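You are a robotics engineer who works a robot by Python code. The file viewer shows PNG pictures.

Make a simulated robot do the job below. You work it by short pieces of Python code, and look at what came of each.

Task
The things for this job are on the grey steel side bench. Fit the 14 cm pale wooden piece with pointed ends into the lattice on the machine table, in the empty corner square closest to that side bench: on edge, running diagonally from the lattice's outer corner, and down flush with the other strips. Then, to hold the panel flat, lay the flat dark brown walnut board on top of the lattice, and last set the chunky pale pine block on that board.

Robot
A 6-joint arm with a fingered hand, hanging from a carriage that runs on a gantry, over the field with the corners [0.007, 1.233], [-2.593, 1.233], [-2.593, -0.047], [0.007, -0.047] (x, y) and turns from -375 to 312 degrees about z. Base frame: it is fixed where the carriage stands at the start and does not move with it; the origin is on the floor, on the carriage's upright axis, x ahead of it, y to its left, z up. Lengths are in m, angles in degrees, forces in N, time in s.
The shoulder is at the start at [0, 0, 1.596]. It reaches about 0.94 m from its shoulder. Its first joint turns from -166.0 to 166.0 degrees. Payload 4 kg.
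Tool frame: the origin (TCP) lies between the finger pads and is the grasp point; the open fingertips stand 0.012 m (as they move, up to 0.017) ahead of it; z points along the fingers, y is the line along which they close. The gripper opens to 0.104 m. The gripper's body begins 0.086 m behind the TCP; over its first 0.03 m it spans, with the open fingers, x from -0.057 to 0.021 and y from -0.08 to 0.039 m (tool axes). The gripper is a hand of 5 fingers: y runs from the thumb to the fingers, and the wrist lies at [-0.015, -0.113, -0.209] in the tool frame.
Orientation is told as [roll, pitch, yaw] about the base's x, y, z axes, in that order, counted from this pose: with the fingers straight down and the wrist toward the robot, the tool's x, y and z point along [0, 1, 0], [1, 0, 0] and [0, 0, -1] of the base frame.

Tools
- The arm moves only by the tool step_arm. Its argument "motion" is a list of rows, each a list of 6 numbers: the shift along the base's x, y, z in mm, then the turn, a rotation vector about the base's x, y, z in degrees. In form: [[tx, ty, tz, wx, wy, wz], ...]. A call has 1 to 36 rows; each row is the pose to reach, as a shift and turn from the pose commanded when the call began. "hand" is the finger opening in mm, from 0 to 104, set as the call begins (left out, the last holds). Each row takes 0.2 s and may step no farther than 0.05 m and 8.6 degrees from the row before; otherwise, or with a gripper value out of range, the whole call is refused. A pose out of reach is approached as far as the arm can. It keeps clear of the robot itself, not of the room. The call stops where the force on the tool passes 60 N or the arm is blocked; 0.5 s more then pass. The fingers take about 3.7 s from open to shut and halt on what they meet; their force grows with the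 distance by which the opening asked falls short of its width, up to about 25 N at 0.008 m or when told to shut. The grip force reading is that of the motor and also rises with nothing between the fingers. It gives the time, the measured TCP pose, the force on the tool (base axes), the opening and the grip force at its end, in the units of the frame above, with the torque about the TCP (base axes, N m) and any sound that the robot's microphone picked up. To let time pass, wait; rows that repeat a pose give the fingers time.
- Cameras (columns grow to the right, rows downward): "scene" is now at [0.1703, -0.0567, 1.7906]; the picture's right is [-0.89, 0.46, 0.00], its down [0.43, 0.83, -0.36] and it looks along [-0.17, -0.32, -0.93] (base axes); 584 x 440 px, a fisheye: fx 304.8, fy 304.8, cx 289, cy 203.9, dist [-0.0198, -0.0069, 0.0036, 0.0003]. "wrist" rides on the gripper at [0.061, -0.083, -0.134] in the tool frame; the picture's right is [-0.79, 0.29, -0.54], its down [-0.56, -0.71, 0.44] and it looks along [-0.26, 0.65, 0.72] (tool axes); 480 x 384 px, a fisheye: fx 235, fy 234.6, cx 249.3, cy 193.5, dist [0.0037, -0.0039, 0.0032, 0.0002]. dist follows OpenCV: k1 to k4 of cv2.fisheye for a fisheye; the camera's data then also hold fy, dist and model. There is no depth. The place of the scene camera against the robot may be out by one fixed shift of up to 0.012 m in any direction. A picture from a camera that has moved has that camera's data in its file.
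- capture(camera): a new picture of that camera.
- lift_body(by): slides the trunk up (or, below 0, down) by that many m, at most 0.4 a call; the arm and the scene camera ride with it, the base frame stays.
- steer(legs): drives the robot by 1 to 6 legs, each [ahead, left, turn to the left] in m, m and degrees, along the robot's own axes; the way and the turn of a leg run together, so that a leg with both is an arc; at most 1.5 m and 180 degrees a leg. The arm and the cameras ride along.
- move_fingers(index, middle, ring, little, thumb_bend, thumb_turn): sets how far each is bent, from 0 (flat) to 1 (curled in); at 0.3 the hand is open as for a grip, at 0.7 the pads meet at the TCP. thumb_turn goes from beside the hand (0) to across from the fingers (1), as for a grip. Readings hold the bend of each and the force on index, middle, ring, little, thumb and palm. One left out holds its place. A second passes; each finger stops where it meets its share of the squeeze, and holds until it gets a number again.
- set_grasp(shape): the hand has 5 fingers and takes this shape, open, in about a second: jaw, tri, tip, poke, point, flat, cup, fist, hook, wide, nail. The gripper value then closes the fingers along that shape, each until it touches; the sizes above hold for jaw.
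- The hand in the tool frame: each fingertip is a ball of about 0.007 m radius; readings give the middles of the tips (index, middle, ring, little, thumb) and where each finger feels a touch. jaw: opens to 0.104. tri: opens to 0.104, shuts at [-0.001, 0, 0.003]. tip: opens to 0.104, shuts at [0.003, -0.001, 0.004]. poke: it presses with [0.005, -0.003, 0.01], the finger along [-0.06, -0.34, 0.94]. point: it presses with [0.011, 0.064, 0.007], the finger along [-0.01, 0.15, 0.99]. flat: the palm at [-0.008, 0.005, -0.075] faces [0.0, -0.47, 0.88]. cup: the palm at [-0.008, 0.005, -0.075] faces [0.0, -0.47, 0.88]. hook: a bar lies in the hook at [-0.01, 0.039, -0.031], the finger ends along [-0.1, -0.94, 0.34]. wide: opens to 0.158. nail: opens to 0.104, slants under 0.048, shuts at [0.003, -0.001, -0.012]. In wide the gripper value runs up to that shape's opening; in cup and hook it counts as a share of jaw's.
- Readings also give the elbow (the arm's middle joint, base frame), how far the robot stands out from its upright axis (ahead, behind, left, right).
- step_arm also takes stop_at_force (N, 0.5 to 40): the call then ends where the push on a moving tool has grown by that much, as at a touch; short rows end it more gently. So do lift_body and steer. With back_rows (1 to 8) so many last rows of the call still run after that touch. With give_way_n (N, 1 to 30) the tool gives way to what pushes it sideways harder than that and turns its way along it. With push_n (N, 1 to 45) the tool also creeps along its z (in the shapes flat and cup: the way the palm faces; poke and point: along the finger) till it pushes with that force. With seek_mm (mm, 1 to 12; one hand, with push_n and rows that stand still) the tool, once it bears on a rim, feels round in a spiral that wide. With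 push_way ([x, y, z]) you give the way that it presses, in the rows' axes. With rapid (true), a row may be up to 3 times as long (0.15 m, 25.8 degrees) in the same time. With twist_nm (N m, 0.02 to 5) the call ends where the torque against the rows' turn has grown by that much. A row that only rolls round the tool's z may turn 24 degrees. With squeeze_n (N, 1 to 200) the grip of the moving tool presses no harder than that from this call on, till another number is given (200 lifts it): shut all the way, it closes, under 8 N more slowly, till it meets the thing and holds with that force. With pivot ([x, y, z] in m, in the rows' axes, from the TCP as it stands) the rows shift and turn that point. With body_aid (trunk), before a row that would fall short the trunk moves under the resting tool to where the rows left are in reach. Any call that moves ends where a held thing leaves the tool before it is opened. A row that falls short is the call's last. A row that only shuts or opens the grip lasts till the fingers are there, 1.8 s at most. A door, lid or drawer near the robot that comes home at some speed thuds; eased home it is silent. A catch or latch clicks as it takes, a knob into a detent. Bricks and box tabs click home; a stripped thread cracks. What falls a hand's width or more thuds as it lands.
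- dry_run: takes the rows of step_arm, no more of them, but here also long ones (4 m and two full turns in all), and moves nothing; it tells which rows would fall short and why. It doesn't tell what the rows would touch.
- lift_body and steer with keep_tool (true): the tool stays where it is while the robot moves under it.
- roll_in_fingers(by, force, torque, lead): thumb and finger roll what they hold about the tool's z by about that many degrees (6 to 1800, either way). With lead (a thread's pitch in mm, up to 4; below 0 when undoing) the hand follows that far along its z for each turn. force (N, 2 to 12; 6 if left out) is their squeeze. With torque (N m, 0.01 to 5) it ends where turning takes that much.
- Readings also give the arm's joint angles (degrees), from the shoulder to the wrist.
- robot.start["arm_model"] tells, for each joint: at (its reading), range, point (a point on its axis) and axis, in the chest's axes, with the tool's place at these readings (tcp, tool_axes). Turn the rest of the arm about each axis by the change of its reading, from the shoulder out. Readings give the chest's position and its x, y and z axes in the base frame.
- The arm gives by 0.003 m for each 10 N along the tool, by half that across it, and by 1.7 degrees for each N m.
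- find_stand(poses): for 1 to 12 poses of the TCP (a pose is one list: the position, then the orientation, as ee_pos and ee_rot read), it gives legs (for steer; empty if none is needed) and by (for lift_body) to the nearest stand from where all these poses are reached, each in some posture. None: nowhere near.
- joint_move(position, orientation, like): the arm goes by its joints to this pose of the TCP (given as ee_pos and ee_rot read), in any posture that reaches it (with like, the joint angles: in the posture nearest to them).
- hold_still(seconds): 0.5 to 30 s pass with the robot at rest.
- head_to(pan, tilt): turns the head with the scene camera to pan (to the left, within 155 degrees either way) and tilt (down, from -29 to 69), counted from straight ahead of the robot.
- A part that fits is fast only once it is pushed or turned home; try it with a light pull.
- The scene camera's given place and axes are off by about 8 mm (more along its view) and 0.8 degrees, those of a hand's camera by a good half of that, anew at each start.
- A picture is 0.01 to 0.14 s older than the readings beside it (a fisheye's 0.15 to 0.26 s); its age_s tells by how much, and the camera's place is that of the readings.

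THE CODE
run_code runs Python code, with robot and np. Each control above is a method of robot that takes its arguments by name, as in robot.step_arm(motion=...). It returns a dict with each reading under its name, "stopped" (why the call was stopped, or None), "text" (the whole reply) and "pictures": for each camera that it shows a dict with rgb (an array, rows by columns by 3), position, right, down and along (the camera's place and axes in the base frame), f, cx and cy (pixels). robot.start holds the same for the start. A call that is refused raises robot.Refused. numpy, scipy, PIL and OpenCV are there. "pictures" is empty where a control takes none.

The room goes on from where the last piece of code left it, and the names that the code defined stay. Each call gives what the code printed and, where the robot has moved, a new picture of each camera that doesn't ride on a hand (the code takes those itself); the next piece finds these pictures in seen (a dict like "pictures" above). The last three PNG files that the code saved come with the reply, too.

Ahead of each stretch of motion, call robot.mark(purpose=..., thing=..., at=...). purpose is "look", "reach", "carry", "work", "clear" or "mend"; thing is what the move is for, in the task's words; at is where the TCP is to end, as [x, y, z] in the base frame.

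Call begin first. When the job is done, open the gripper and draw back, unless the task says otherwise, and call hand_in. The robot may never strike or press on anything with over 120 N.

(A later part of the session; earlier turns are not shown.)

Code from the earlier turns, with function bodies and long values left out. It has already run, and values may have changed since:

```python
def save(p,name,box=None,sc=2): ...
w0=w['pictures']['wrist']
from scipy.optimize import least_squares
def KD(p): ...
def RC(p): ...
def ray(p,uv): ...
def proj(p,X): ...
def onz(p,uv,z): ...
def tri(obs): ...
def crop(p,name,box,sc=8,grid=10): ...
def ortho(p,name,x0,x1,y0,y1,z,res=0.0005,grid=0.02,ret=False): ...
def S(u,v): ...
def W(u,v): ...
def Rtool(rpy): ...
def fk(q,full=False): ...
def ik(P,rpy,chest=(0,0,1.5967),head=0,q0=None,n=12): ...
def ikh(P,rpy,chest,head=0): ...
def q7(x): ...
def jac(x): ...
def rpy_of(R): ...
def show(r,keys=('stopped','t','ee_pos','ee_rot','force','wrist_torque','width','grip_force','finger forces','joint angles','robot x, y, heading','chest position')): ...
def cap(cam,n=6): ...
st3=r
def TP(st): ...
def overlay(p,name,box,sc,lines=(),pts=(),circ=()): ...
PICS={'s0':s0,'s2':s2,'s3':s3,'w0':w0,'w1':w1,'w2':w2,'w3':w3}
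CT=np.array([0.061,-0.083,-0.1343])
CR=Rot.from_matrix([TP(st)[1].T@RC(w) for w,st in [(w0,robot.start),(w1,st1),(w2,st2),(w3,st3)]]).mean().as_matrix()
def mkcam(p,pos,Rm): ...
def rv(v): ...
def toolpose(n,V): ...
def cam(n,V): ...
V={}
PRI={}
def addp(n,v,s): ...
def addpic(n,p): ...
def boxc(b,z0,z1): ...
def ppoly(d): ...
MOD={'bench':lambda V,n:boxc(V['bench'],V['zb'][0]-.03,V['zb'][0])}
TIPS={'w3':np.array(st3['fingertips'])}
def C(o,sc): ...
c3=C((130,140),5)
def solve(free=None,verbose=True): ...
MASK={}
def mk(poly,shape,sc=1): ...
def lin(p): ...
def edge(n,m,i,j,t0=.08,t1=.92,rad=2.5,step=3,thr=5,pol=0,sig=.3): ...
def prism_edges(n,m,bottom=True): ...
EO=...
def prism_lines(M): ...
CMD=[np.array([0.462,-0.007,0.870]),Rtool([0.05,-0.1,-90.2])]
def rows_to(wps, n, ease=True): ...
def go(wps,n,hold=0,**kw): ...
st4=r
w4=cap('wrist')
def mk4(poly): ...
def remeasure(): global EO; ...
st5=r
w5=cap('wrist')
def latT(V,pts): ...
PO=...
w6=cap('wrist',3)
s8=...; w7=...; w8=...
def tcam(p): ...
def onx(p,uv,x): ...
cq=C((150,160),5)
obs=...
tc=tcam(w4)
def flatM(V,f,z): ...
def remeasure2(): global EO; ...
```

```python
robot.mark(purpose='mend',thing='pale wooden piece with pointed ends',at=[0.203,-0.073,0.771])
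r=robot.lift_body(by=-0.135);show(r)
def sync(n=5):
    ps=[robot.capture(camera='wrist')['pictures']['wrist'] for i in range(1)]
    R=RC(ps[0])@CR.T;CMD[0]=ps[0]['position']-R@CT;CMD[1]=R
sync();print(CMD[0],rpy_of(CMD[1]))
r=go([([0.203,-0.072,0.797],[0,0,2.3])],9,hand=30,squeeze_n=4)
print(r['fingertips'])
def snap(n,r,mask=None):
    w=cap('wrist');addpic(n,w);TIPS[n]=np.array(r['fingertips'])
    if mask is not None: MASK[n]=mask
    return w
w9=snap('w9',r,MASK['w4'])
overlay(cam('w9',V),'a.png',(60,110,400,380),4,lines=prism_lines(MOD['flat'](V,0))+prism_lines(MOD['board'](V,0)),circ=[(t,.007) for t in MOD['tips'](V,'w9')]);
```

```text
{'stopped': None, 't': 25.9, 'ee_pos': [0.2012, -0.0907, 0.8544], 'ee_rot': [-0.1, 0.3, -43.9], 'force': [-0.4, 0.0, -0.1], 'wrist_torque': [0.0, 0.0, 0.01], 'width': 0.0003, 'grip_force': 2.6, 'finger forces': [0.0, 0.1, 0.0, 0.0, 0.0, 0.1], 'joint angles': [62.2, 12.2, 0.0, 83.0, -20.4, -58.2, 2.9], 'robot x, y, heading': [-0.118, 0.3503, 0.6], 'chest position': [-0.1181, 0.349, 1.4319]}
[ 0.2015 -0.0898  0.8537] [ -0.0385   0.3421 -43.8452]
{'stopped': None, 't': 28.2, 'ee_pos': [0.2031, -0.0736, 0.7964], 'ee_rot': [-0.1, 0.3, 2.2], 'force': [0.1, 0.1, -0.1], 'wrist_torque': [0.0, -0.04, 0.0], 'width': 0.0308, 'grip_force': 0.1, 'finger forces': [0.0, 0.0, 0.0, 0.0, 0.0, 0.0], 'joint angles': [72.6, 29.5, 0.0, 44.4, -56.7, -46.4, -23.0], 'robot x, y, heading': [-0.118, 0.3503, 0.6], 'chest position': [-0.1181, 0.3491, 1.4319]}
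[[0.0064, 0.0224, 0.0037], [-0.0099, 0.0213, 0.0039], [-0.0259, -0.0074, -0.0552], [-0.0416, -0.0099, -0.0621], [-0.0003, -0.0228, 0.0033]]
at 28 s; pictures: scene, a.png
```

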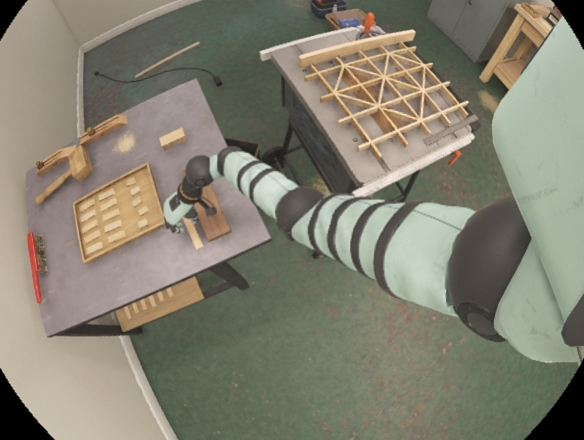

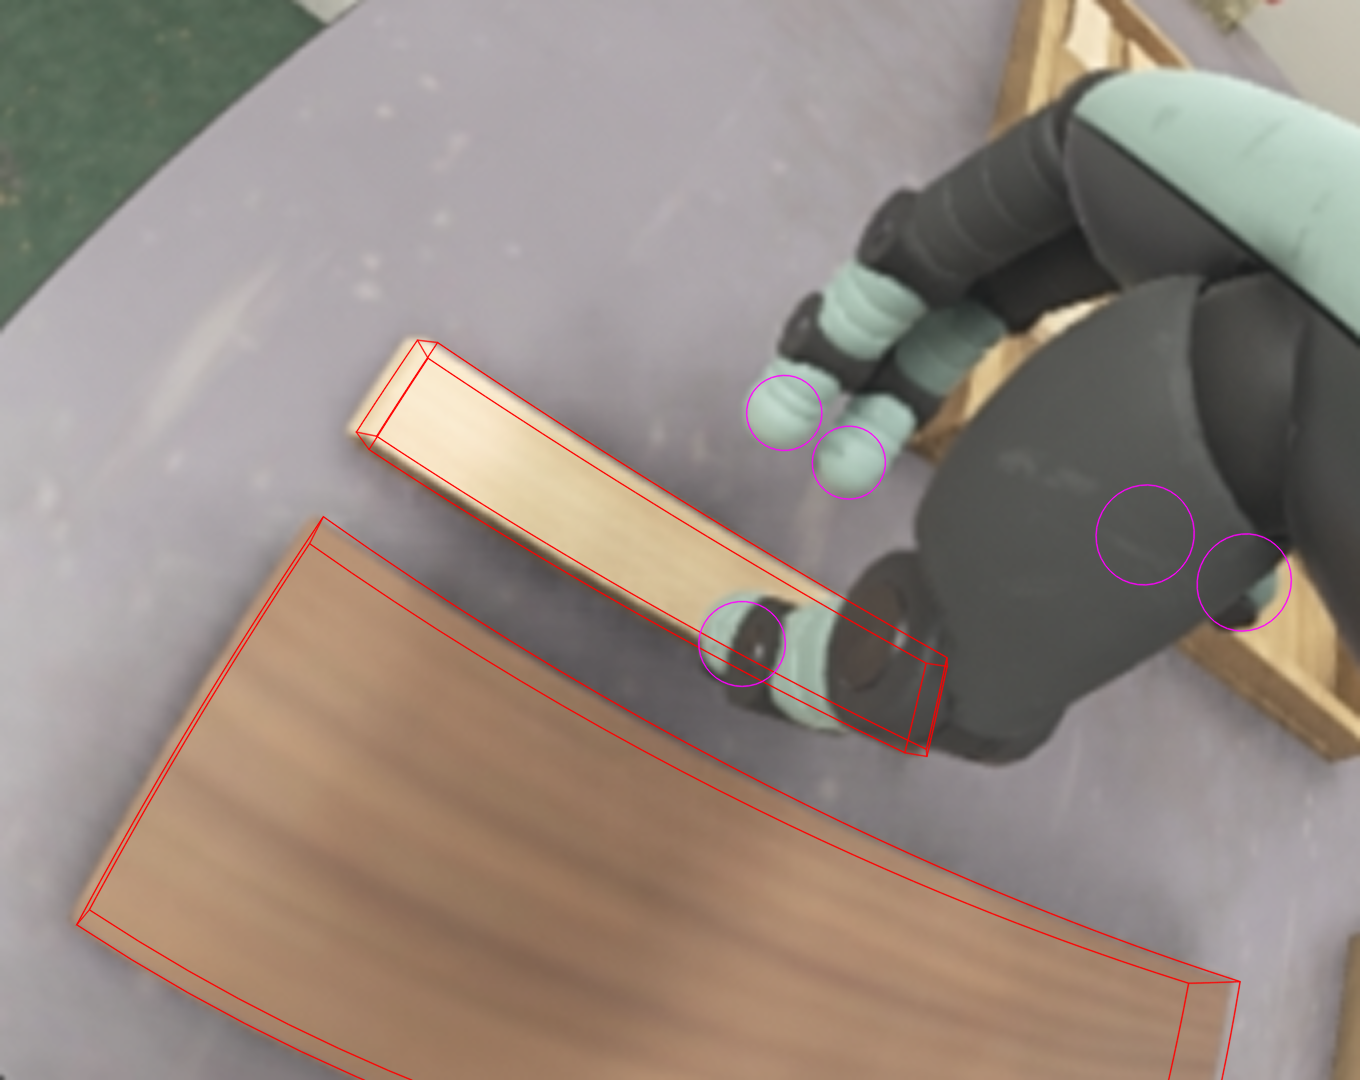

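```python
def addpic(n,p): PICS[n]=p;addp('d'+n,np.zeros(6),[.0007]*3+[.0014]*3)
for n in PICS: PRI['d'+n]=(np.zeros(6),np.array([.0007]*3+[.0014]*3))
c9=C((60,110),4)
PO+=[('w9','flat',0,c9(409,338),1),('w9','flat',6,c9(347,431),1),('w9','board',0,c9(317,516),1),('w9','board',1,c9(72,920),1),('w9','board',3,c9(1230,984),1)]
def remeasure3():
    global EO
    remeasure2()
    for m in('bench','board'): EO+=prism_edges('w9',m,bottom=False)
    for i,j in[(1,2),(7,8),(0,6)]: EO+=edge('w9','flat',i,j)
for it in range(2): remeasure3();solve(verbose=it*2)
P,R=toolpose('w9',V);print(P,rpy_of(R))
```

```text
cost 293.06493035694655 3822
mw [ 0.0021  0.001   0.0084 -0.0016  0.0001  0.0042] +- [0.0005 0.0006 0.0009 0.0009 0.0009 0.0011]
ms [-0.0043 -0.0061 -0.0025 -0.0026 -0.0022 -0.0167] +- [0.0022 0.0023 0.002  0.0022 0.002  0.0017]
ds0 [ 0.     -0.0002 -0.0003  0.      0.0001 -0.0005] +- [0.0007 0.0007 0.0006 0.001  0.001  0.0011]
ds2 [-0.0001  0.0001  0.0002 -0.0001  0.0001  0.0002] +- [0.0007 0.0007 0.0007 0.0009 0.001  0.0011]
ds3 [ 0.      0.0001  0.      0.0001 -0.0001  0.0005] +- [0.0006 0.0007 0.0007 0.001  0.001  0.0011]
dw0 [-0.0005 -0.0003 -0.0002 -0.0002 -0.      0.0015] +- [0.0006 0.0006 0.0005 0.001  0.0009 0.0009]
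dw1 [-0.0001  0.0002  0.0002 -0.001  -0.0004  0.    ] +- [0.0005 0.0005 0.0005 0.001  0.0009 0.001 ]
dw2 [-0.0005  0.0017 -0.0011  0.0021 -0.0011  0.0004] +- [0.0005 0.0004 0.0005 0.001  0.001  0.0011]
dw3 [ 0.0005 -0.0005 -0.0004 -0.0014 -0.0001 -0.0004] +- [0.0005 0.0004 0.0004 0.001  0.0009 0.0011]
zb [0.7586] +- [0.0008]
bench [ 0.4432 -0.3068  0.9045  0.7355  0.0018] +- [0.0006 0.0006 0.0013 0.0011 0.0014]
board [ 0.1275 -0.1374  0.0745  0.2595 -0.0022  0.0177] +- [0.0005 0.0006 0.0002 0.0004 0.0017 0.0002]
tray [ 0.44   -0.2362  0.331   0.2331 -0.0054  0.0188] +- [0.0004 0.0006 0.0007 0.0005 0.0019 0.0004]
block [ 0.1575 -0.4071  0.0906  0.0408 -0.0024  0.0297] +- [0.0006 0.0005 0.0005 0.0003 0.0056 0.0003]
piece [ 0.456  -0.0079 -0.0012] +- [0.0006 0.0006 0.0027]
pdim [0.1387 0.0071 0.0236] +- [0.0004 0.0001 0.0002]
dw4 [-0.001  -0.0013 -0.0008  0.0014  0.0017 -0.0001] +- [0.0005 0.0004 0.0004 0.0009 0.001  0.001 ]
dw5 [ 0.  0. -0.  0. -0. -0.] +- [0.0007 0.0007 0.0007 0.0014 0.0014 0.0014]
lat [-0.3868 -0.0397  0.8805  0.0053  0.1056  0.1056] +- [0.003  0.0017 0.0045 0.0038 0.0007 0.0006]
ldim [0.008  0.0225] +- [0.002 0.003]
dw8 [ 0.0001  0.0003  0.0006 -0.0002 -0.0007 -0.0001] +- [0.0004 0.0004 0.0004 0.0011 0.0009 0.0009]
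dw6 [0.0001 0.0013 0.0002 0.0015 0.001  0.0011] +- [0.0004 0.0003 0.0003 0.0009 0.0007 0.0009]
dw7 [ 0.001  -0.0003  0.0004  0.0009 -0.0021 -0.0011] +- [0.0004 0.0004 0.0004 0.001  0.0008 0.0008]
ds8 [-0. -0.  0. -0. -0. -0.] +- [0.0007 0.0007 0.0007 0.0014 0.0014 0.0014]
flat [ 0.2009 -0.072   1.6133] +- [0.0005 0.0006 0.0035]
dw9 [ 0.0004 -0.0011  0.0012 -0.001  -0.0021 -0.0018] +- [0.0004 0.0004 0.0004 0.0012 0.0009 0.001 ]
[ 0.2027 -0.0744  0.7975] [-0.1799  0.1438  2.134 ]
at 28 s; pictures: none, as the robot has not moved
```

```python
rows=[[0.2,1.5*min(1,i/5),-z,0,0,0] for i,z in enumerate([5,10,15,19,22,24,25.5,26.5,27.5,28.5,29.5,30.5],1)]
r=robot.step_arm(motion=rows,stop_at_force=3);print(r['text'])
w10=snap('w10',r,MASK['w4'])
overlay(cam('w10',V),'a.png',(60,110,400,380),4,lines=prism_lines(MOD['flat'](V,0))+prism_lines(MOD['board'](V,0)),circ=[(t,.007) for t in MOD['tips'](V,'w10')]);
```

```text
t: 30.6
ee_pos: [0.2047, -0.073, 0.7718]
ee_rot: [0.0, 0.2, 2.2]
force: [0.0, 0.0, 0.4]
wrist_torque: [-0.01, -0.01, 0.03]
width: 0.031
grip_force: 0.1
shape: tri
bend: [0.59, 0.59, 0.95, 0.96, 0.57, 1.0]
finger forces: [0.8, 0.1, 0.0, 0.1, 0.1, 0.1]
fingertips: [[0.0064, 0.0224, 0.0037], [-0.0099, 0.0213, 0.0039], [-0.0259, -0.0074, -0.0552], [-0.0416, -0.0099, -0.0621], [-0.0003, -0.0228, 0.0033]]
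touch: [[0.0111, 0.0214, 0.0121], -, -, -, -]
joint angles: [71.9, 31.2, 0.0, 36.0, -51.1, -42.2, -30.1]
elbow: [-0.0465, 0.1332, 1.1315]
joints allow a turn about the tool's z of: [130.0, -10.0]
trunk travel left (down, up): [-0.382, 0.216]
robot x, y, heading: [-0.118, 0.3502, 0.6]
stands out: [0.381, 0.094, 0.094, 0.495]
chest position: [-0.1181, 0.3489, 1.4318]
chest axes: [[1.0, 0.0061, 0.0], [-0.0061, 1.0, 0.0], [0.0, 0.0, 1.0]]
head pan, tilt: [-117.6, 68.8]
stopped in row 10: the force on the tool changed by as much as was asked; the commanded pose now lies on the row's line, as far along as the tool got
at 31 s; pictures: scene, a.png
```

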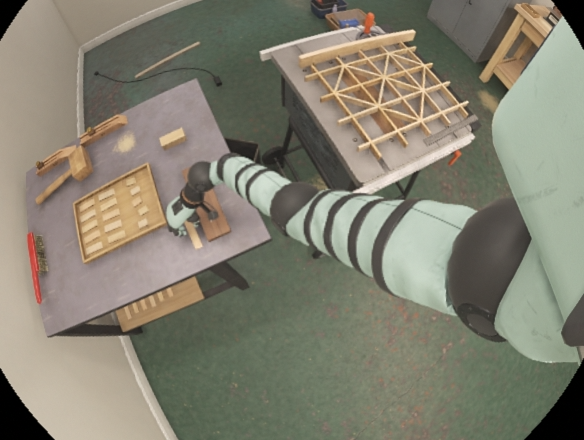

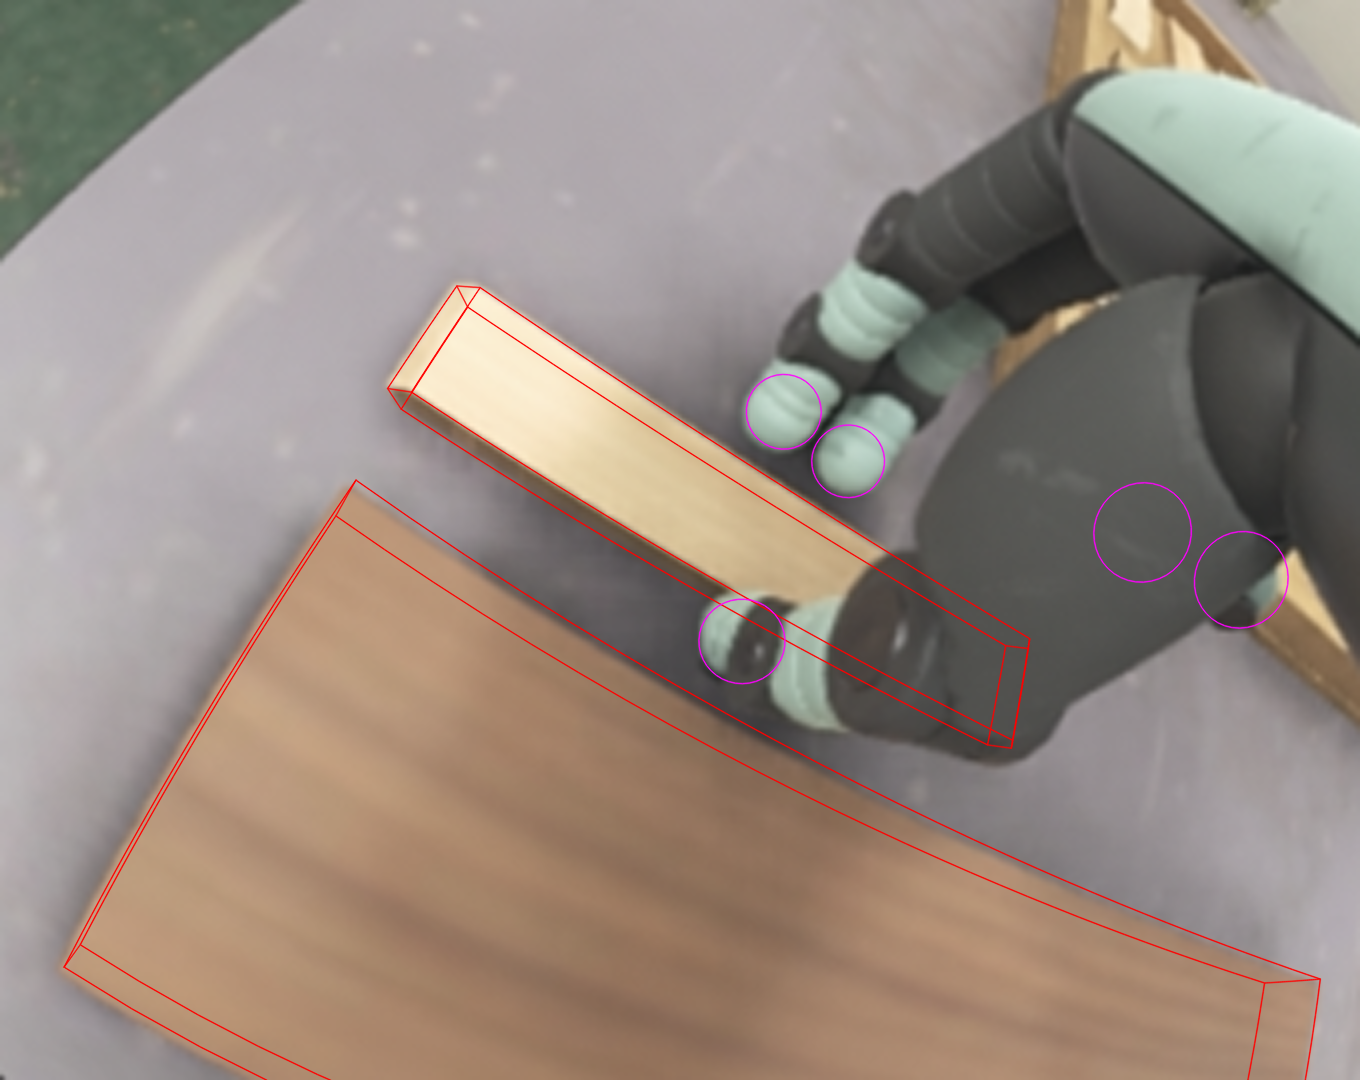

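```python
r=robot.step_arm(motion=[[-1,0,0,0,0,0],[-2,0,0,0,0,0]]+[[-2,0,0,0,0,0]]*5,hand=0,squeeze_n=4,push_n=3);print(r['text'])
w11=snap('w11',r,MASK['w4'])
overlay(cam('w11',V),'a.png',(60,110,400,380),4,lines=prism_lines(MOD['flat'](V,0))+prism_lines(MOD['board'](V,0)),circ=[(t,.007) for t in MOD['tips'](V,'w11')]);
```

```text
t: 33.2
ee_pos: [0.2026, -0.073, 0.7712]
ee_rot: [-0.1, 0.3, 2.2]
force: [0.2, 0.2, 3.1]
mean force: [0.51, 0.26, 3.17]
wrist_torque: [0.01, 0.05, -0.03]
width: 0.0188
grip_force: 4.6
shape: tri
bend: [0.64, 0.64, 1.0, 1.0, 0.62, 1.0]
finger forces: [2.0, 2.5, 0.1, 0.0, 5.4, 0.1]
fingertips: [[0.007, 0.0145, 0.0041], [-0.0102, 0.0156, 0.004], [-0.0269, -0.0055, -0.0615], [-0.0425, -0.0078, -0.0682], [-0.0005, -0.0191, 0.0028]]
touch: [[0.0072, 0.0102, 0.0048], [-0.0099, 0.0098, 0.0053], -, -, [0.0009, -0.0147, 0.0071]]
joint angles: [72.1, 31.2, 0.0, 36.2, -51.2, -42.4, -30.2]
elbow: [-0.048, 0.1334, 1.1286]
joints allow a turn about the tool's z of: [130.0, -10.0]
trunk travel left (down, up): [-0.382, 0.216]
robot x, y, heading: [-0.118, 0.3503, 0.6]
stands out: [0.375, 0.094, 0.094, 0.495]
chest position: [-0.118, 0.3489, 1.4319]
chest axes: [[1.0, 0.0062, 0.0002], [-0.0062, 1.0, -0.0001], [-0.0002, 0.0001, 1.0]]
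head pan, tilt: [-117.6, 68.8]
at 33 s; pictures: scene, a.png
```

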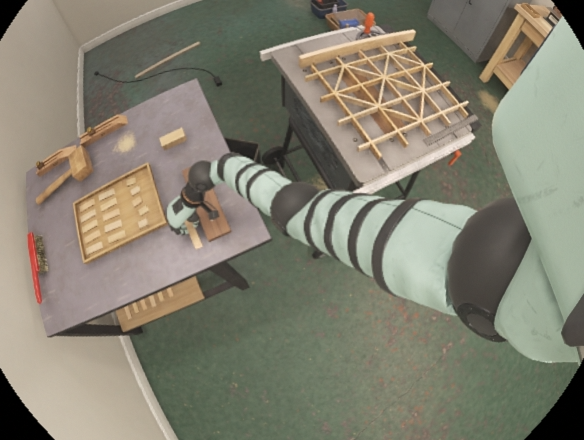

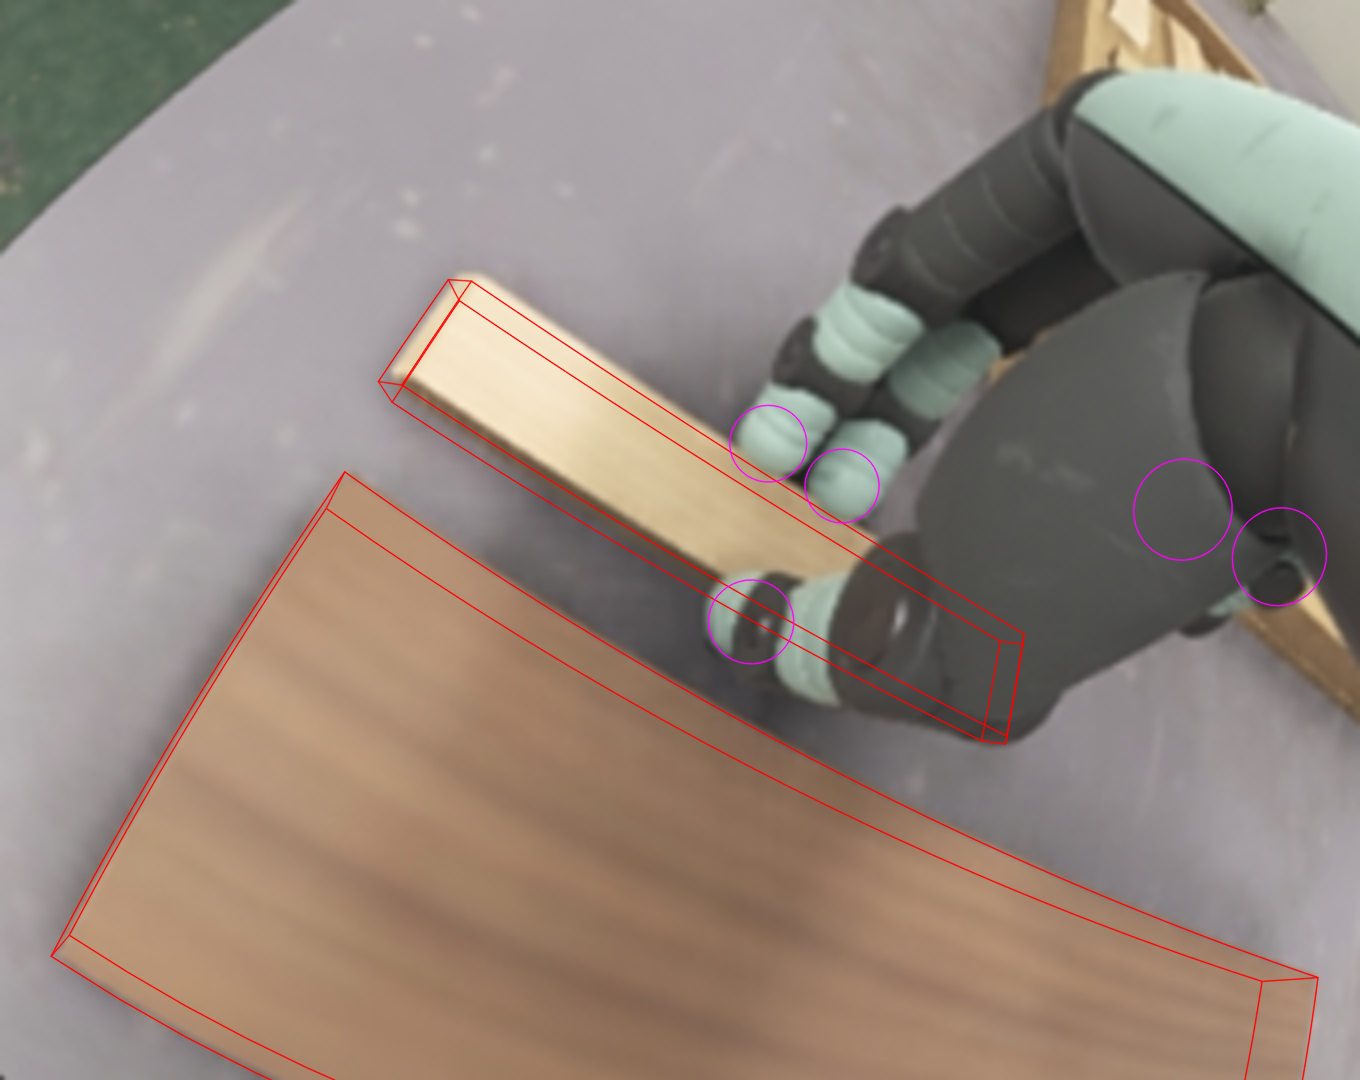

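```python
def local(n,free,eo_fn,po=(),its=3,verbose=True):
    global EO,PO
    E0,P0=EO,PO
    try:
        PO=list(po)
        if po: EO=[];solve(free=free,verbose=0)
        for it in range(its): EO=eo_fn();solve(free=free,verbose=2 if verbose and it==its-1 else 0)
    finally: EO,PO=E0,P0
addp('f2',V['flat']+[0.0008,0,-0.015],[.02,.02,.1]);MOD['f2']=lambda V,n:flatM(V,V['f2'],V['zb'][0])
def mk9(poly): return mk([c9(*p) for p in poly]+[(447,384),(480,384),(480,170)],w0['rgb'].shape)
M11=mk9([(1360,130),(1190,55),(1090,60),(880,190),(770,330),(715,440),(820,540),(800,560),(720,560),(685,620),(720,690),(980,765),(1250,650),(1460,880)]);MASK['w11']=M11
local('w11',['dw11','f2'],lambda:prism_edges('w11','board',False)+prism_edges('w11','bench',False)+sum([edge('w11','f2',i,j) for i,j in[(1,2),(7,8),(0,6)]],[]))
P,R=toolpose('w11',V);print(P)
edge_x=V['board'][0]+V['board'][2]/2+0.0001
dx=(edge_x-0.0035-V['f2'][0])*1e3;dyaw=np.degrees(np.pi/2+V['board'][4]-V['f2'][2]);print(edge_x,dx,dyaw)
robot.mark(purpose='mend',thing='pale wooden piece with pointed ends',at=[P[0]+dx/1e3,-0.073,0.790])
rows=[[0,0,4,0,0,0],[0,0,11,0,0,0],[dx*.05,0,18,0,0,dyaw*.1],[dx*.2,0,23,0,0,dyaw*.3],[dx*.45,0,25,0,0,dyaw*.6],[dx*.72,0,25,0,0,dyaw*.8],[dx*.92,0,24,0,0,dyaw],[dx,0,23,0,0,dyaw]]
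r=robot.step_arm(motion=rows);print(r['text'])
w12=snap('w12',r,M11)
overlay(cam('w12',V),'a.png',(60,110,400,380),4,lines=prism_lines(MOD['board'](V,0)),circ=[(t,.007) for t in MOD['tips'](V,'w12')]);
```

```text
cost 9.666157027343342 348
dw11 [-0.0005  0.0004  0.0005 -0.0004 -0.001  -0.0001] +- [0.0001 0.0001 0.0002 0.001  0.0007 0.0008]
f2 [ 0.202  -0.0725  1.5983] +- [0.0003 0.0001 0.0062]
[ 0.2025 -0.0728  0.7721]
0.16489208125717736 -40.60352447385271 -1.706698688571023
t: 34.4
ee_pos: [0.1988, -0.072, 0.7922]
ee_rot: [-0.1, 0.1, 2.2]
force: [-0.2, -0.1, -0.5]
wrist_torque: [-0.01, -0.01, -0.02]
width: 0.005
grip_force: 0.1
shape: tri
bend: [0.7, 0.69, 0.95, 0.96, 0.67, 1.0]
finger forces: [0.0, 0.1, 0.0, 0.0, 0.0, 0.1]
fingertips: [[0.0066, 0.0079, 0.0043], [-0.0096, 0.0083, 0.0029], [-0.0267, -0.0071, -0.0555], [-0.0421, -0.0101, -0.0619], [-0.0004, -0.0104, 0.0026]]
joint angles: [73.2, 29.0, 0.0, 44.1, -56.6, -46.0, -24.0]
elbow: [-0.055, 0.1411, 1.1229]
joints allow a turn about the tool's z of: [130.0, -10.0]
trunk travel left (down, up): [-0.382, 0.216]
robot x, y, heading: [-0.118, 0.3502, 0.6]
stands out: [0.364, 0.094, 0.094, 0.493]
chest position: [-0.1181, 0.3488, 1.4319]
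chest axes: [[1.0, 0.0062, 0.0], [-0.0062, 1.0, -0.0001], [0.0, 0.0001, 1.0]]
head pan, tilt: [-117.6, 68.8]
stopped in row 4: the held thing left the tool; the commanded pose is now the measured one
at 34 s; pictures: scene, a.png
```

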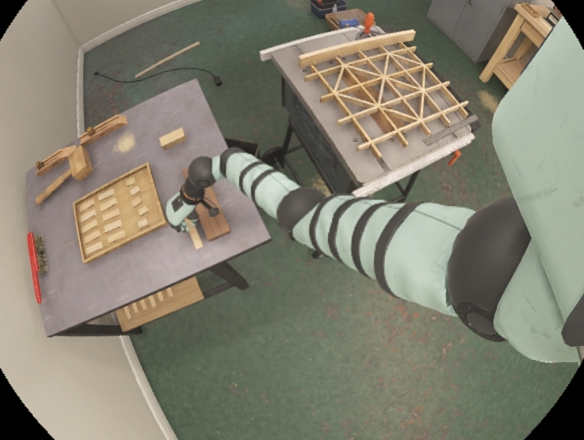

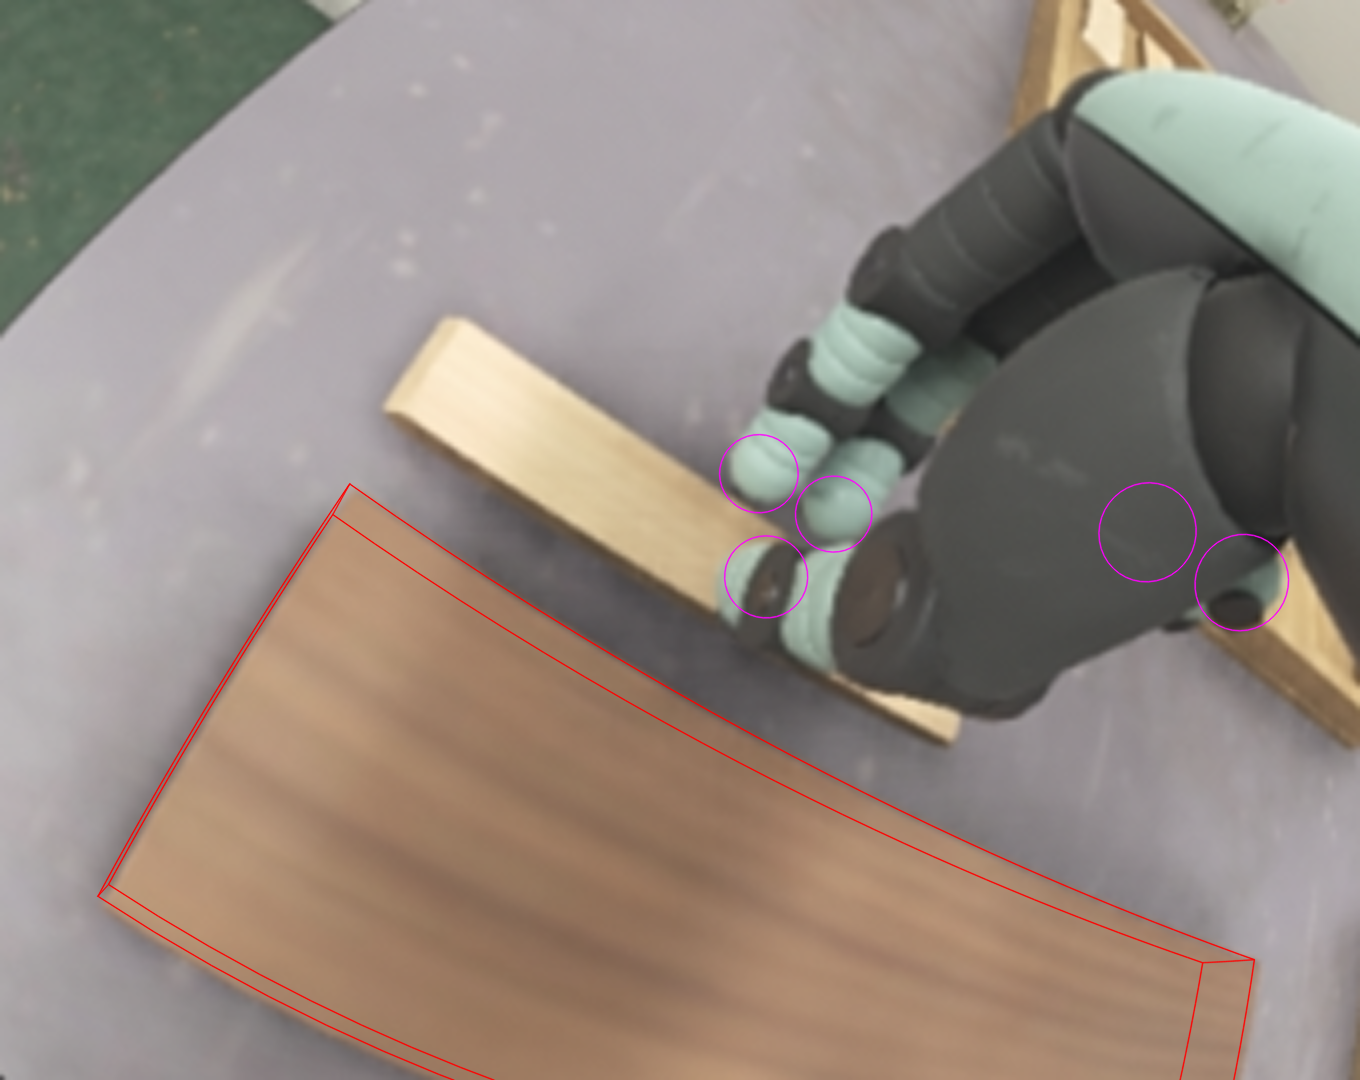

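```python
sync();print(CMD[0])
robot.mark(purpose='mend',thing='pale wooden piece with pointed ends',at=[0.212,-0.0725,0.773])
r=go([([0.212,-0.0725,0.799],[0,0,1.5])],3)
r=robot.set_grasp(shape='nail');show(r);print(r['fingertips'])
r=go([([0.212,-0.0725,0.794],[0,0,1.5])],9,hand=54);print(r['fingertips'],r['bend'])
w13=snap('w13',r)
overlay(cam('w13',V),'a.png',(60,110,400,380),4,lines=prism_lines(MOD['f2'](V,0))+prism_lines(MOD['board'](V,0)),circ=[(t,.007) for t in MOD['tips'](V,'w13')]);
```

```text
[ 0.1962 -0.0723  0.793 ]
{'stopped': None, 't': 35.5, 'ee_pos': [0.2128, -0.0718, 0.799], 'ee_rot': [0.0, 0.1, 1.8], 'force': [-0.4, -0.2, -1.3], 'wrist_torque': [0.05, 0.0, 0.01], 'width': 0.0, 'grip_force': 3.2, 'finger forces': [0.0, 0.0, 0.0, 0.0, 0.0, 0.1], 'joint angles': [71.3, 29.6, 0.0, 44.4, -55.5, -46.0, -22.3], 'robot x, y, heading': [-0.118, 0.3503, 0.6], 'chest position': [-0.1182, 0.3489, 1.4319]}
{'stopped': None, 't': 36.4, 'ee_pos': [0.2126, -0.0718, 0.7988], 'ee_rot': [0.0, 0.1, 1.7], 'force': [0.9, 0.0, 0.3], 'wrist_torque': [-0.01, -0.01, 0.0], 'width': 0.0976, 'grip_force': 0.1, 'finger forces': [0.0, 0.1, 0.0, 0.0, 0.1, 0.1], 'joint angles': [71.4, 29.6, 0.0, 44.4, -55.6, -46.0, -22.3], 'robot x, y, heading': [-0.118, 0.3503, 0.6], 'chest position': [-0.1181, 0.349, 1.4319]}
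[[0.0109, 0.0574, 0.0037], [-0.0102, -0.0047, -0.0468], [-0.0256, -0.0081, -0.0562], [-0.0421, -0.0103, -0.0622], [0.0005, -0.0565, 0.0027]]
{'stopped': None, 't': 39.9, 'ee_pos': [0.2133, -0.0732, 0.7932], 'ee_rot': [0.0, 0.1, 1.8], 'force': [-1.2, 0.5, -0.2], 'wrist_torque': [0.02, -0.02, 0.03], 'width': 0.054, 'grip_force': 0.1, 'finger forces': [0.0, 0.1, 0.0, 0.0, 0.1, 0.1], 'joint angles': [71.2, 30.1, 0.0, 42.4, -54.2, -45.1, -24.0], 'robot x, y, heading': [-0.118, 0.3503, 0.6], 'chest position': [-0.1181, 0.349, 1.4319]}
[[0.0092, 0.0328, -0.0074], [-0.0096, -0.0038, -0.0471], [-0.026, -0.0065, -0.0547], [-0.0421, -0.0103, -0.0622], [0.0, -0.0357, -0.0082]] [0.56, 0.93, 0.95, 0.96, 0.38, 1.0]
at 40 s; pictures: scene, a.png
```

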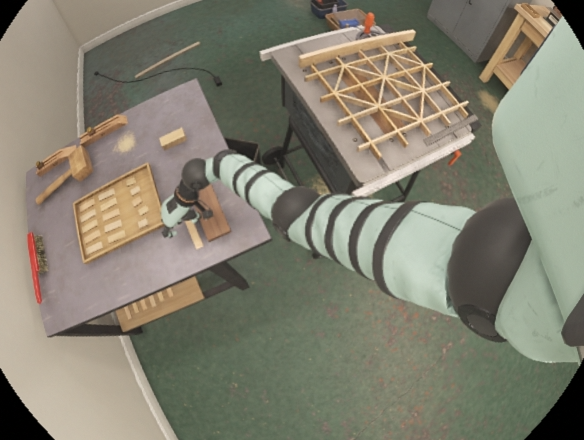

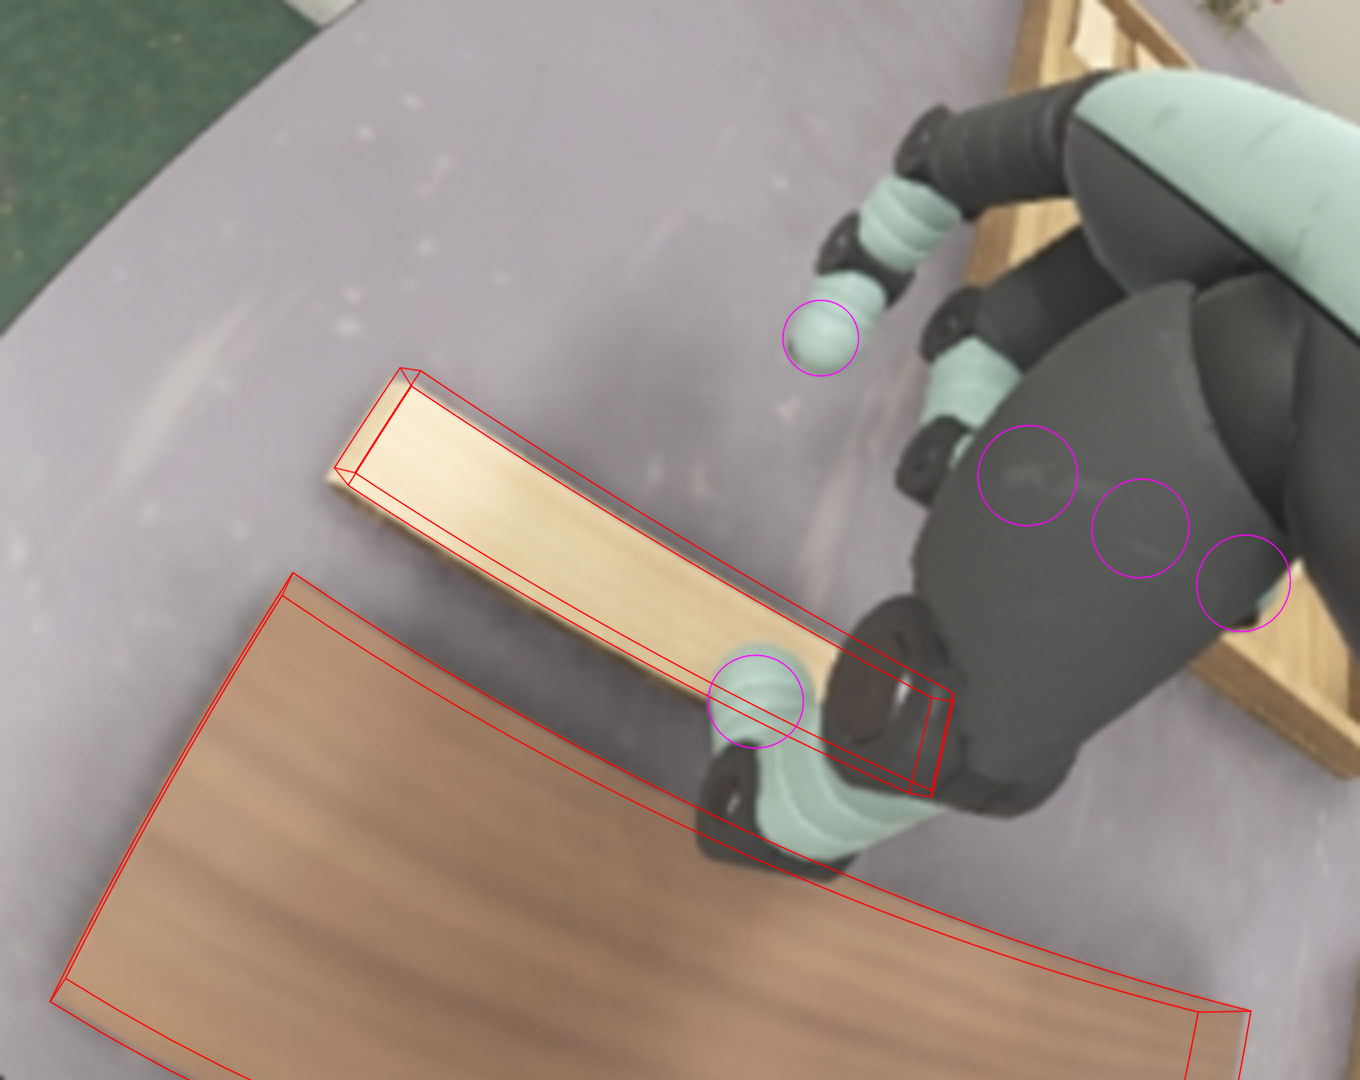

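```python
tc=tcam(w13)
print(onx(tc,c9(730,790),.009),onx(tc,c9(880,690),.011),onx(tc,c9(840,245),.0175),onx(tc,c9(920,148),.0195))
MASK['w13']=mk9([(1360,130),(1190,55),(1090,60),(920,95),(810,240),(770,340),(830,390),(900,380),(880,480),(900,580),(830,630),(740,630),(695,690),(685,850),(840,895),(1030,830),(1280,640),(1460,880)])
local('w13',['dw13','f2'],lambda:prism_edges('w13','board',False)+prism_edges('w13','bench',False)+sum([edge('w13','f2',i,j,rad=3) for i,j in[(1,2),(7,8),(0,6)]],[]),po=[('w13','f2',0,c9(398,377),1),('w13','f2',6,c9(324,479),1),('w13','board',0,c9(293,573),1)])
print(toolpose('w13',V)[0])
overlay(cam('w13',V),'a.png',(60,110,400,380),3,lines=prism_lines(MOD['f2'](V,0))+prism_lines(MOD['board'](V,0)));
```

```text
[ 0.009  -0.0547 -0.0261] [ 0.011  -0.0463 -0.0532] [ 0.0175  0.0414 -0.0209] [ 0.0195  0.0472 -0.0438]
cost 13.470592516554392 345
f2 [ 0.1991 -0.0724  1.5924] +- [0.0002 0.0001 0.004 ]
dw13 [-0.0001 -0.0001  0.0013 -0.0007 -0.0011 -0.0006] +- [0.0001 0.0001 0.0002 0.0011 0.0008 0.0008]
[ 0.2132 -0.0725  0.7932]
at 40 s; pictures: a.png
```

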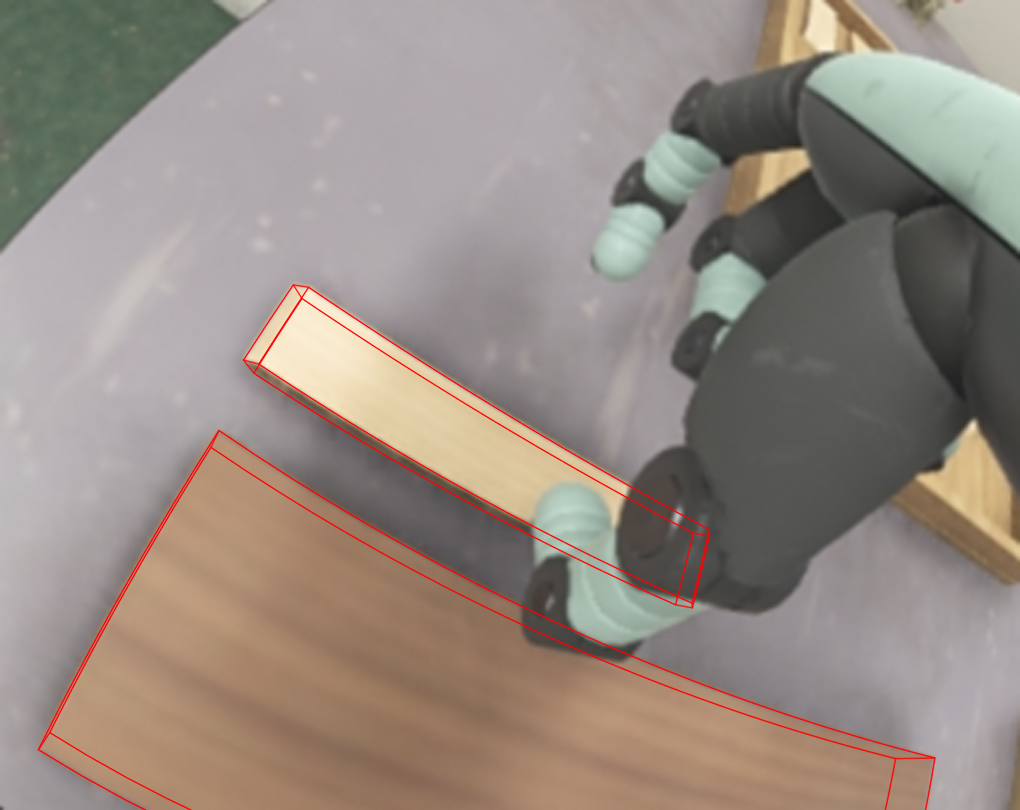

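```python
robot.mark(purpose='mend',thing='pale wooden piece with pointed ends',at=[0.253,-0.0725,0.770])
r=go([([0.2235,-0.072,0.790],[0,0,1.2])],5,hand=80);print(r['fingertips'],r['bend'])
w14=snap('w14',r)
print(MOD['tips'](V,'w14'))
overlay(cam('w14',V),'a.png',(60,110,400,380),4,lines=prism_lines(MOD['f2'](V,0))+prism_lines(MOD['board'](V,0)),circ=[(t,.007) for t in MOD['tips'](V,'w14')]);
```

```text
{'stopped': None, 't': 41.3, 'ee_pos': [0.2231, -0.0705, 0.7903], 'ee_rot': [0.0, 0.0, 1.1], 'force': [-0.7, -0.7, 0.3], 'wrist_torque': [0.01, -0.01, -0.01], 'width': 0.0799, 'grip_force': 0.0, 'finger forces': [0.1, 0.0, 0.0, 0.1, 0.0, 0.0], 'joint angles': [69.7, 30.6, 0.0, 41.0, -52.0, -44.1, -24.4], 'robot x, y, heading': [-0.118, 0.3503, 0.6], 'chest position': [-0.1182, 0.349, 1.4319]}
[[0.0104, 0.0465, 0.0045], [-0.0096, -0.0038, -0.0471], [-0.026, -0.0065, -0.0547], [-0.0421, -0.0103, -0.0622], [-0.0002, -0.0481, 0.0025]] [0.4, 0.93, 0.95, 0.96, 0.39, 0.99]
[[ 0.2689 -0.0605  0.7852]
 [ 0.2192 -0.0813  0.837 ]
 [ 0.2168 -0.0977  0.8446]
 [ 0.2133 -0.1139  0.8521]
 [ 0.1746 -0.0727  0.7875]]
at 41 s; pictures: scene, a.png
```

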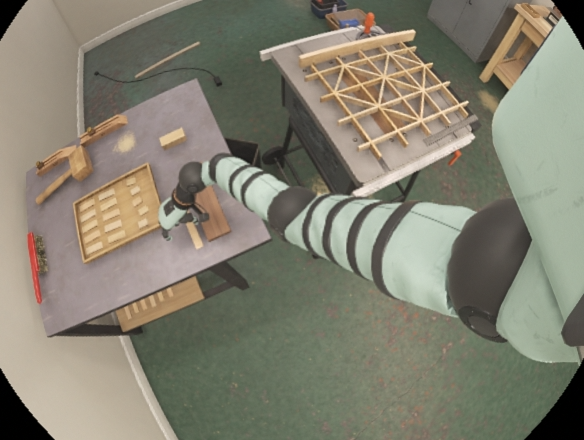

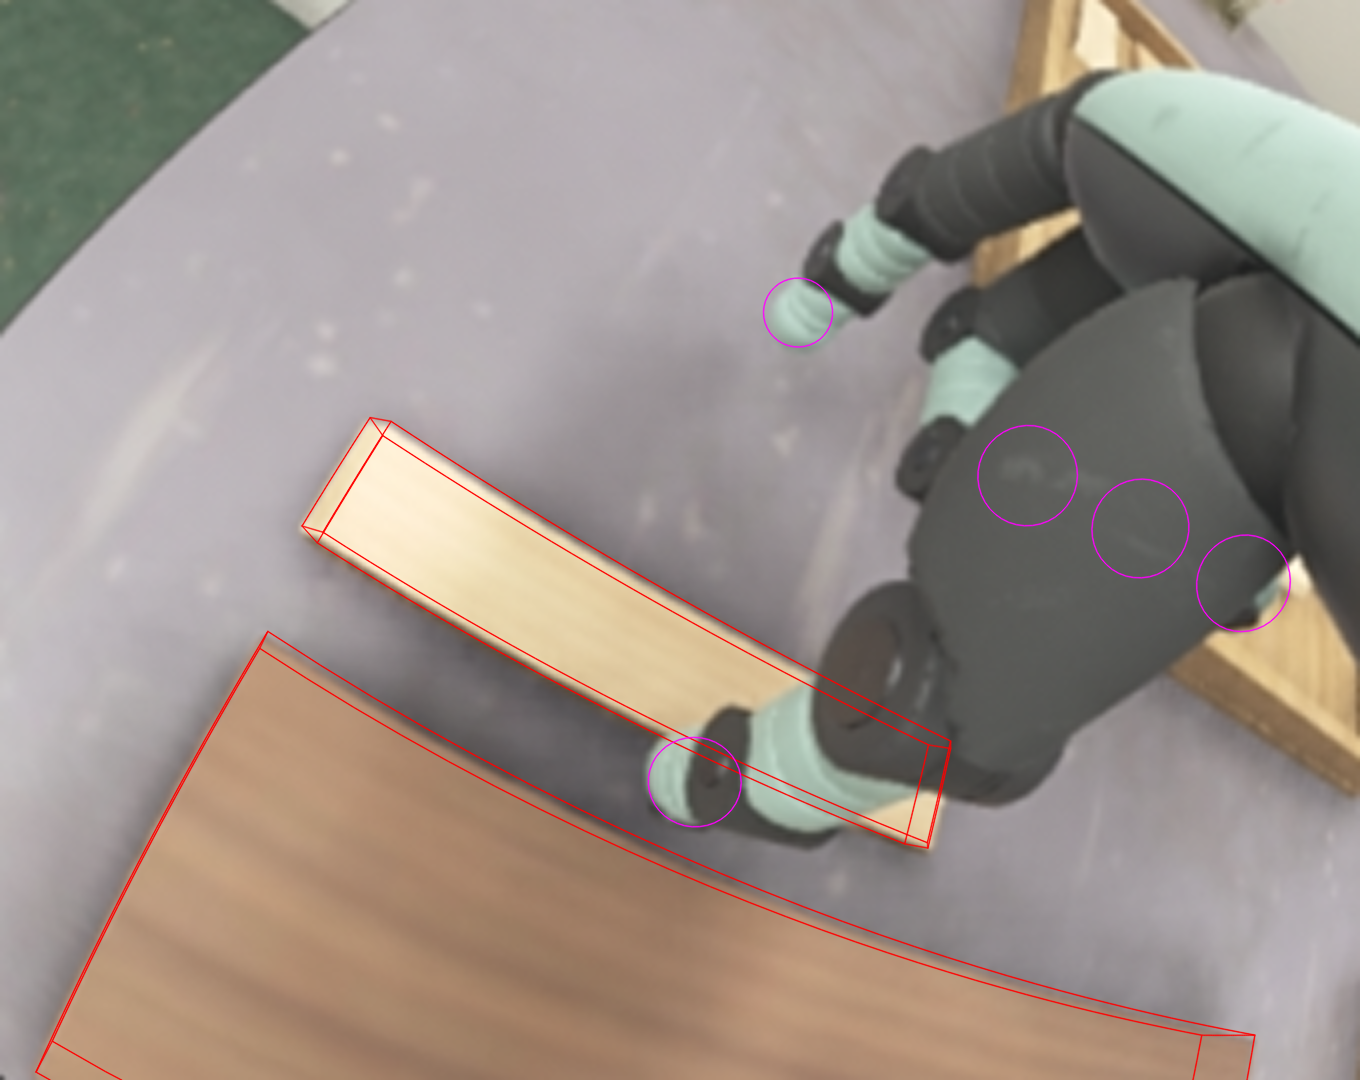

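```python
rows=[[2,0,-3,0,-.5,0],[3,0,-8,0,-1,0],[3,0,-13,0,-1.3,0],[3,0,-16,0,-1.3,0],[4,0,-17,0,-1.3,0]]+[[x,0,-17,0,-1.3,0] for x in (8,13,18,23,28,32)]
r=robot.step_arm(motion=rows,stop_at_force=6);show(r)
if r['stopped'] is None:
    CMD[0]=CMD[0]+np.array(rows[-1][:3])/1e3;CMD[1]=rv(np.radians(rows[-1][3:]))@CMD[1]
    r=go([([0.2275,-0.075,0.769],[0,0,1.2])],8,hand=35);print(r['fingertips'])
w15=snap('w15',r)
print(MOD['tips'](V,'w15'))
V['f2']=V['f2']+[0.027,0,0];PRI['f2']=(V['f2'].copy(),PRI['f2'][1])
overlay(cam('w15',V),'a.png',(60,110,400,380),4,lines=prism_lines(MOD['f2'](V,0))+prism_lines(MOD['board'](V,0)),circ=[(t,.007) for t in MOD['tips'](V,'w15')]);
```

```text
{'stopped': None, 't': 43.9, 'ee_pos': [0.2566, -0.0702, 0.7712], 'ee_rot': [-0.1, -1.2, 1.1], 'force': [-0.2, 0.0, 0.2], 'wrist_torque': [-0.01, 0.03, 0.0], 'width': 0.0799, 'grip_force': 0.0, 'finger forces': [0.0, 0.1, 0.1, 0.0, 0.1, 0.1], 'joint angles': [65.9, 36.7, 0.0, 25.5, -44.1, -35.6, -31.9], 'robot x, y, heading': [-0.118, 0.3503, 0.6], 'chest position': [-0.118, 0.349, 1.4319]}
{'stopped': None, 't': 45.8, 'ee_pos': [0.2295, -0.0761, 0.7698], 'ee_rot': [-0.2, 0.0, 1.1], 'force': [0.7, 1.3, 0.1], 'wrist_torque': [0.01, 0.02, -0.02], 'width': 0.0358, 'grip_force': 0.1, 'finger forces': [0.0, 0.0, 0.1, 0.0, 0.0, 0.0], 'joint angles': [68.9, 34.4, 0.0, 29.8, -46.3, -38.8, -31.8], 'robot x, y, heading': [-0.118, 0.3503, 0.6], 'chest position': [-0.1182, 0.3489, 1.4319]}
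[[0.0077, 0.0238, -0.0119], [-0.0096, -0.0038, -0.0471], [-0.026, -0.0065, -0.0547], [-0.0432, -0.0087, -0.0616], [0.0005, -0.0242, -0.0133]]
[[ 0.251  -0.0671  0.7804]
 [ 0.2237 -0.0848  0.8156]
 [ 0.2214 -0.1012  0.8233]
 [ 0.2195 -0.1185  0.8302]
 [ 0.2032 -0.0752  0.7818]]
at 46 s; pictures: scene, a.png
```

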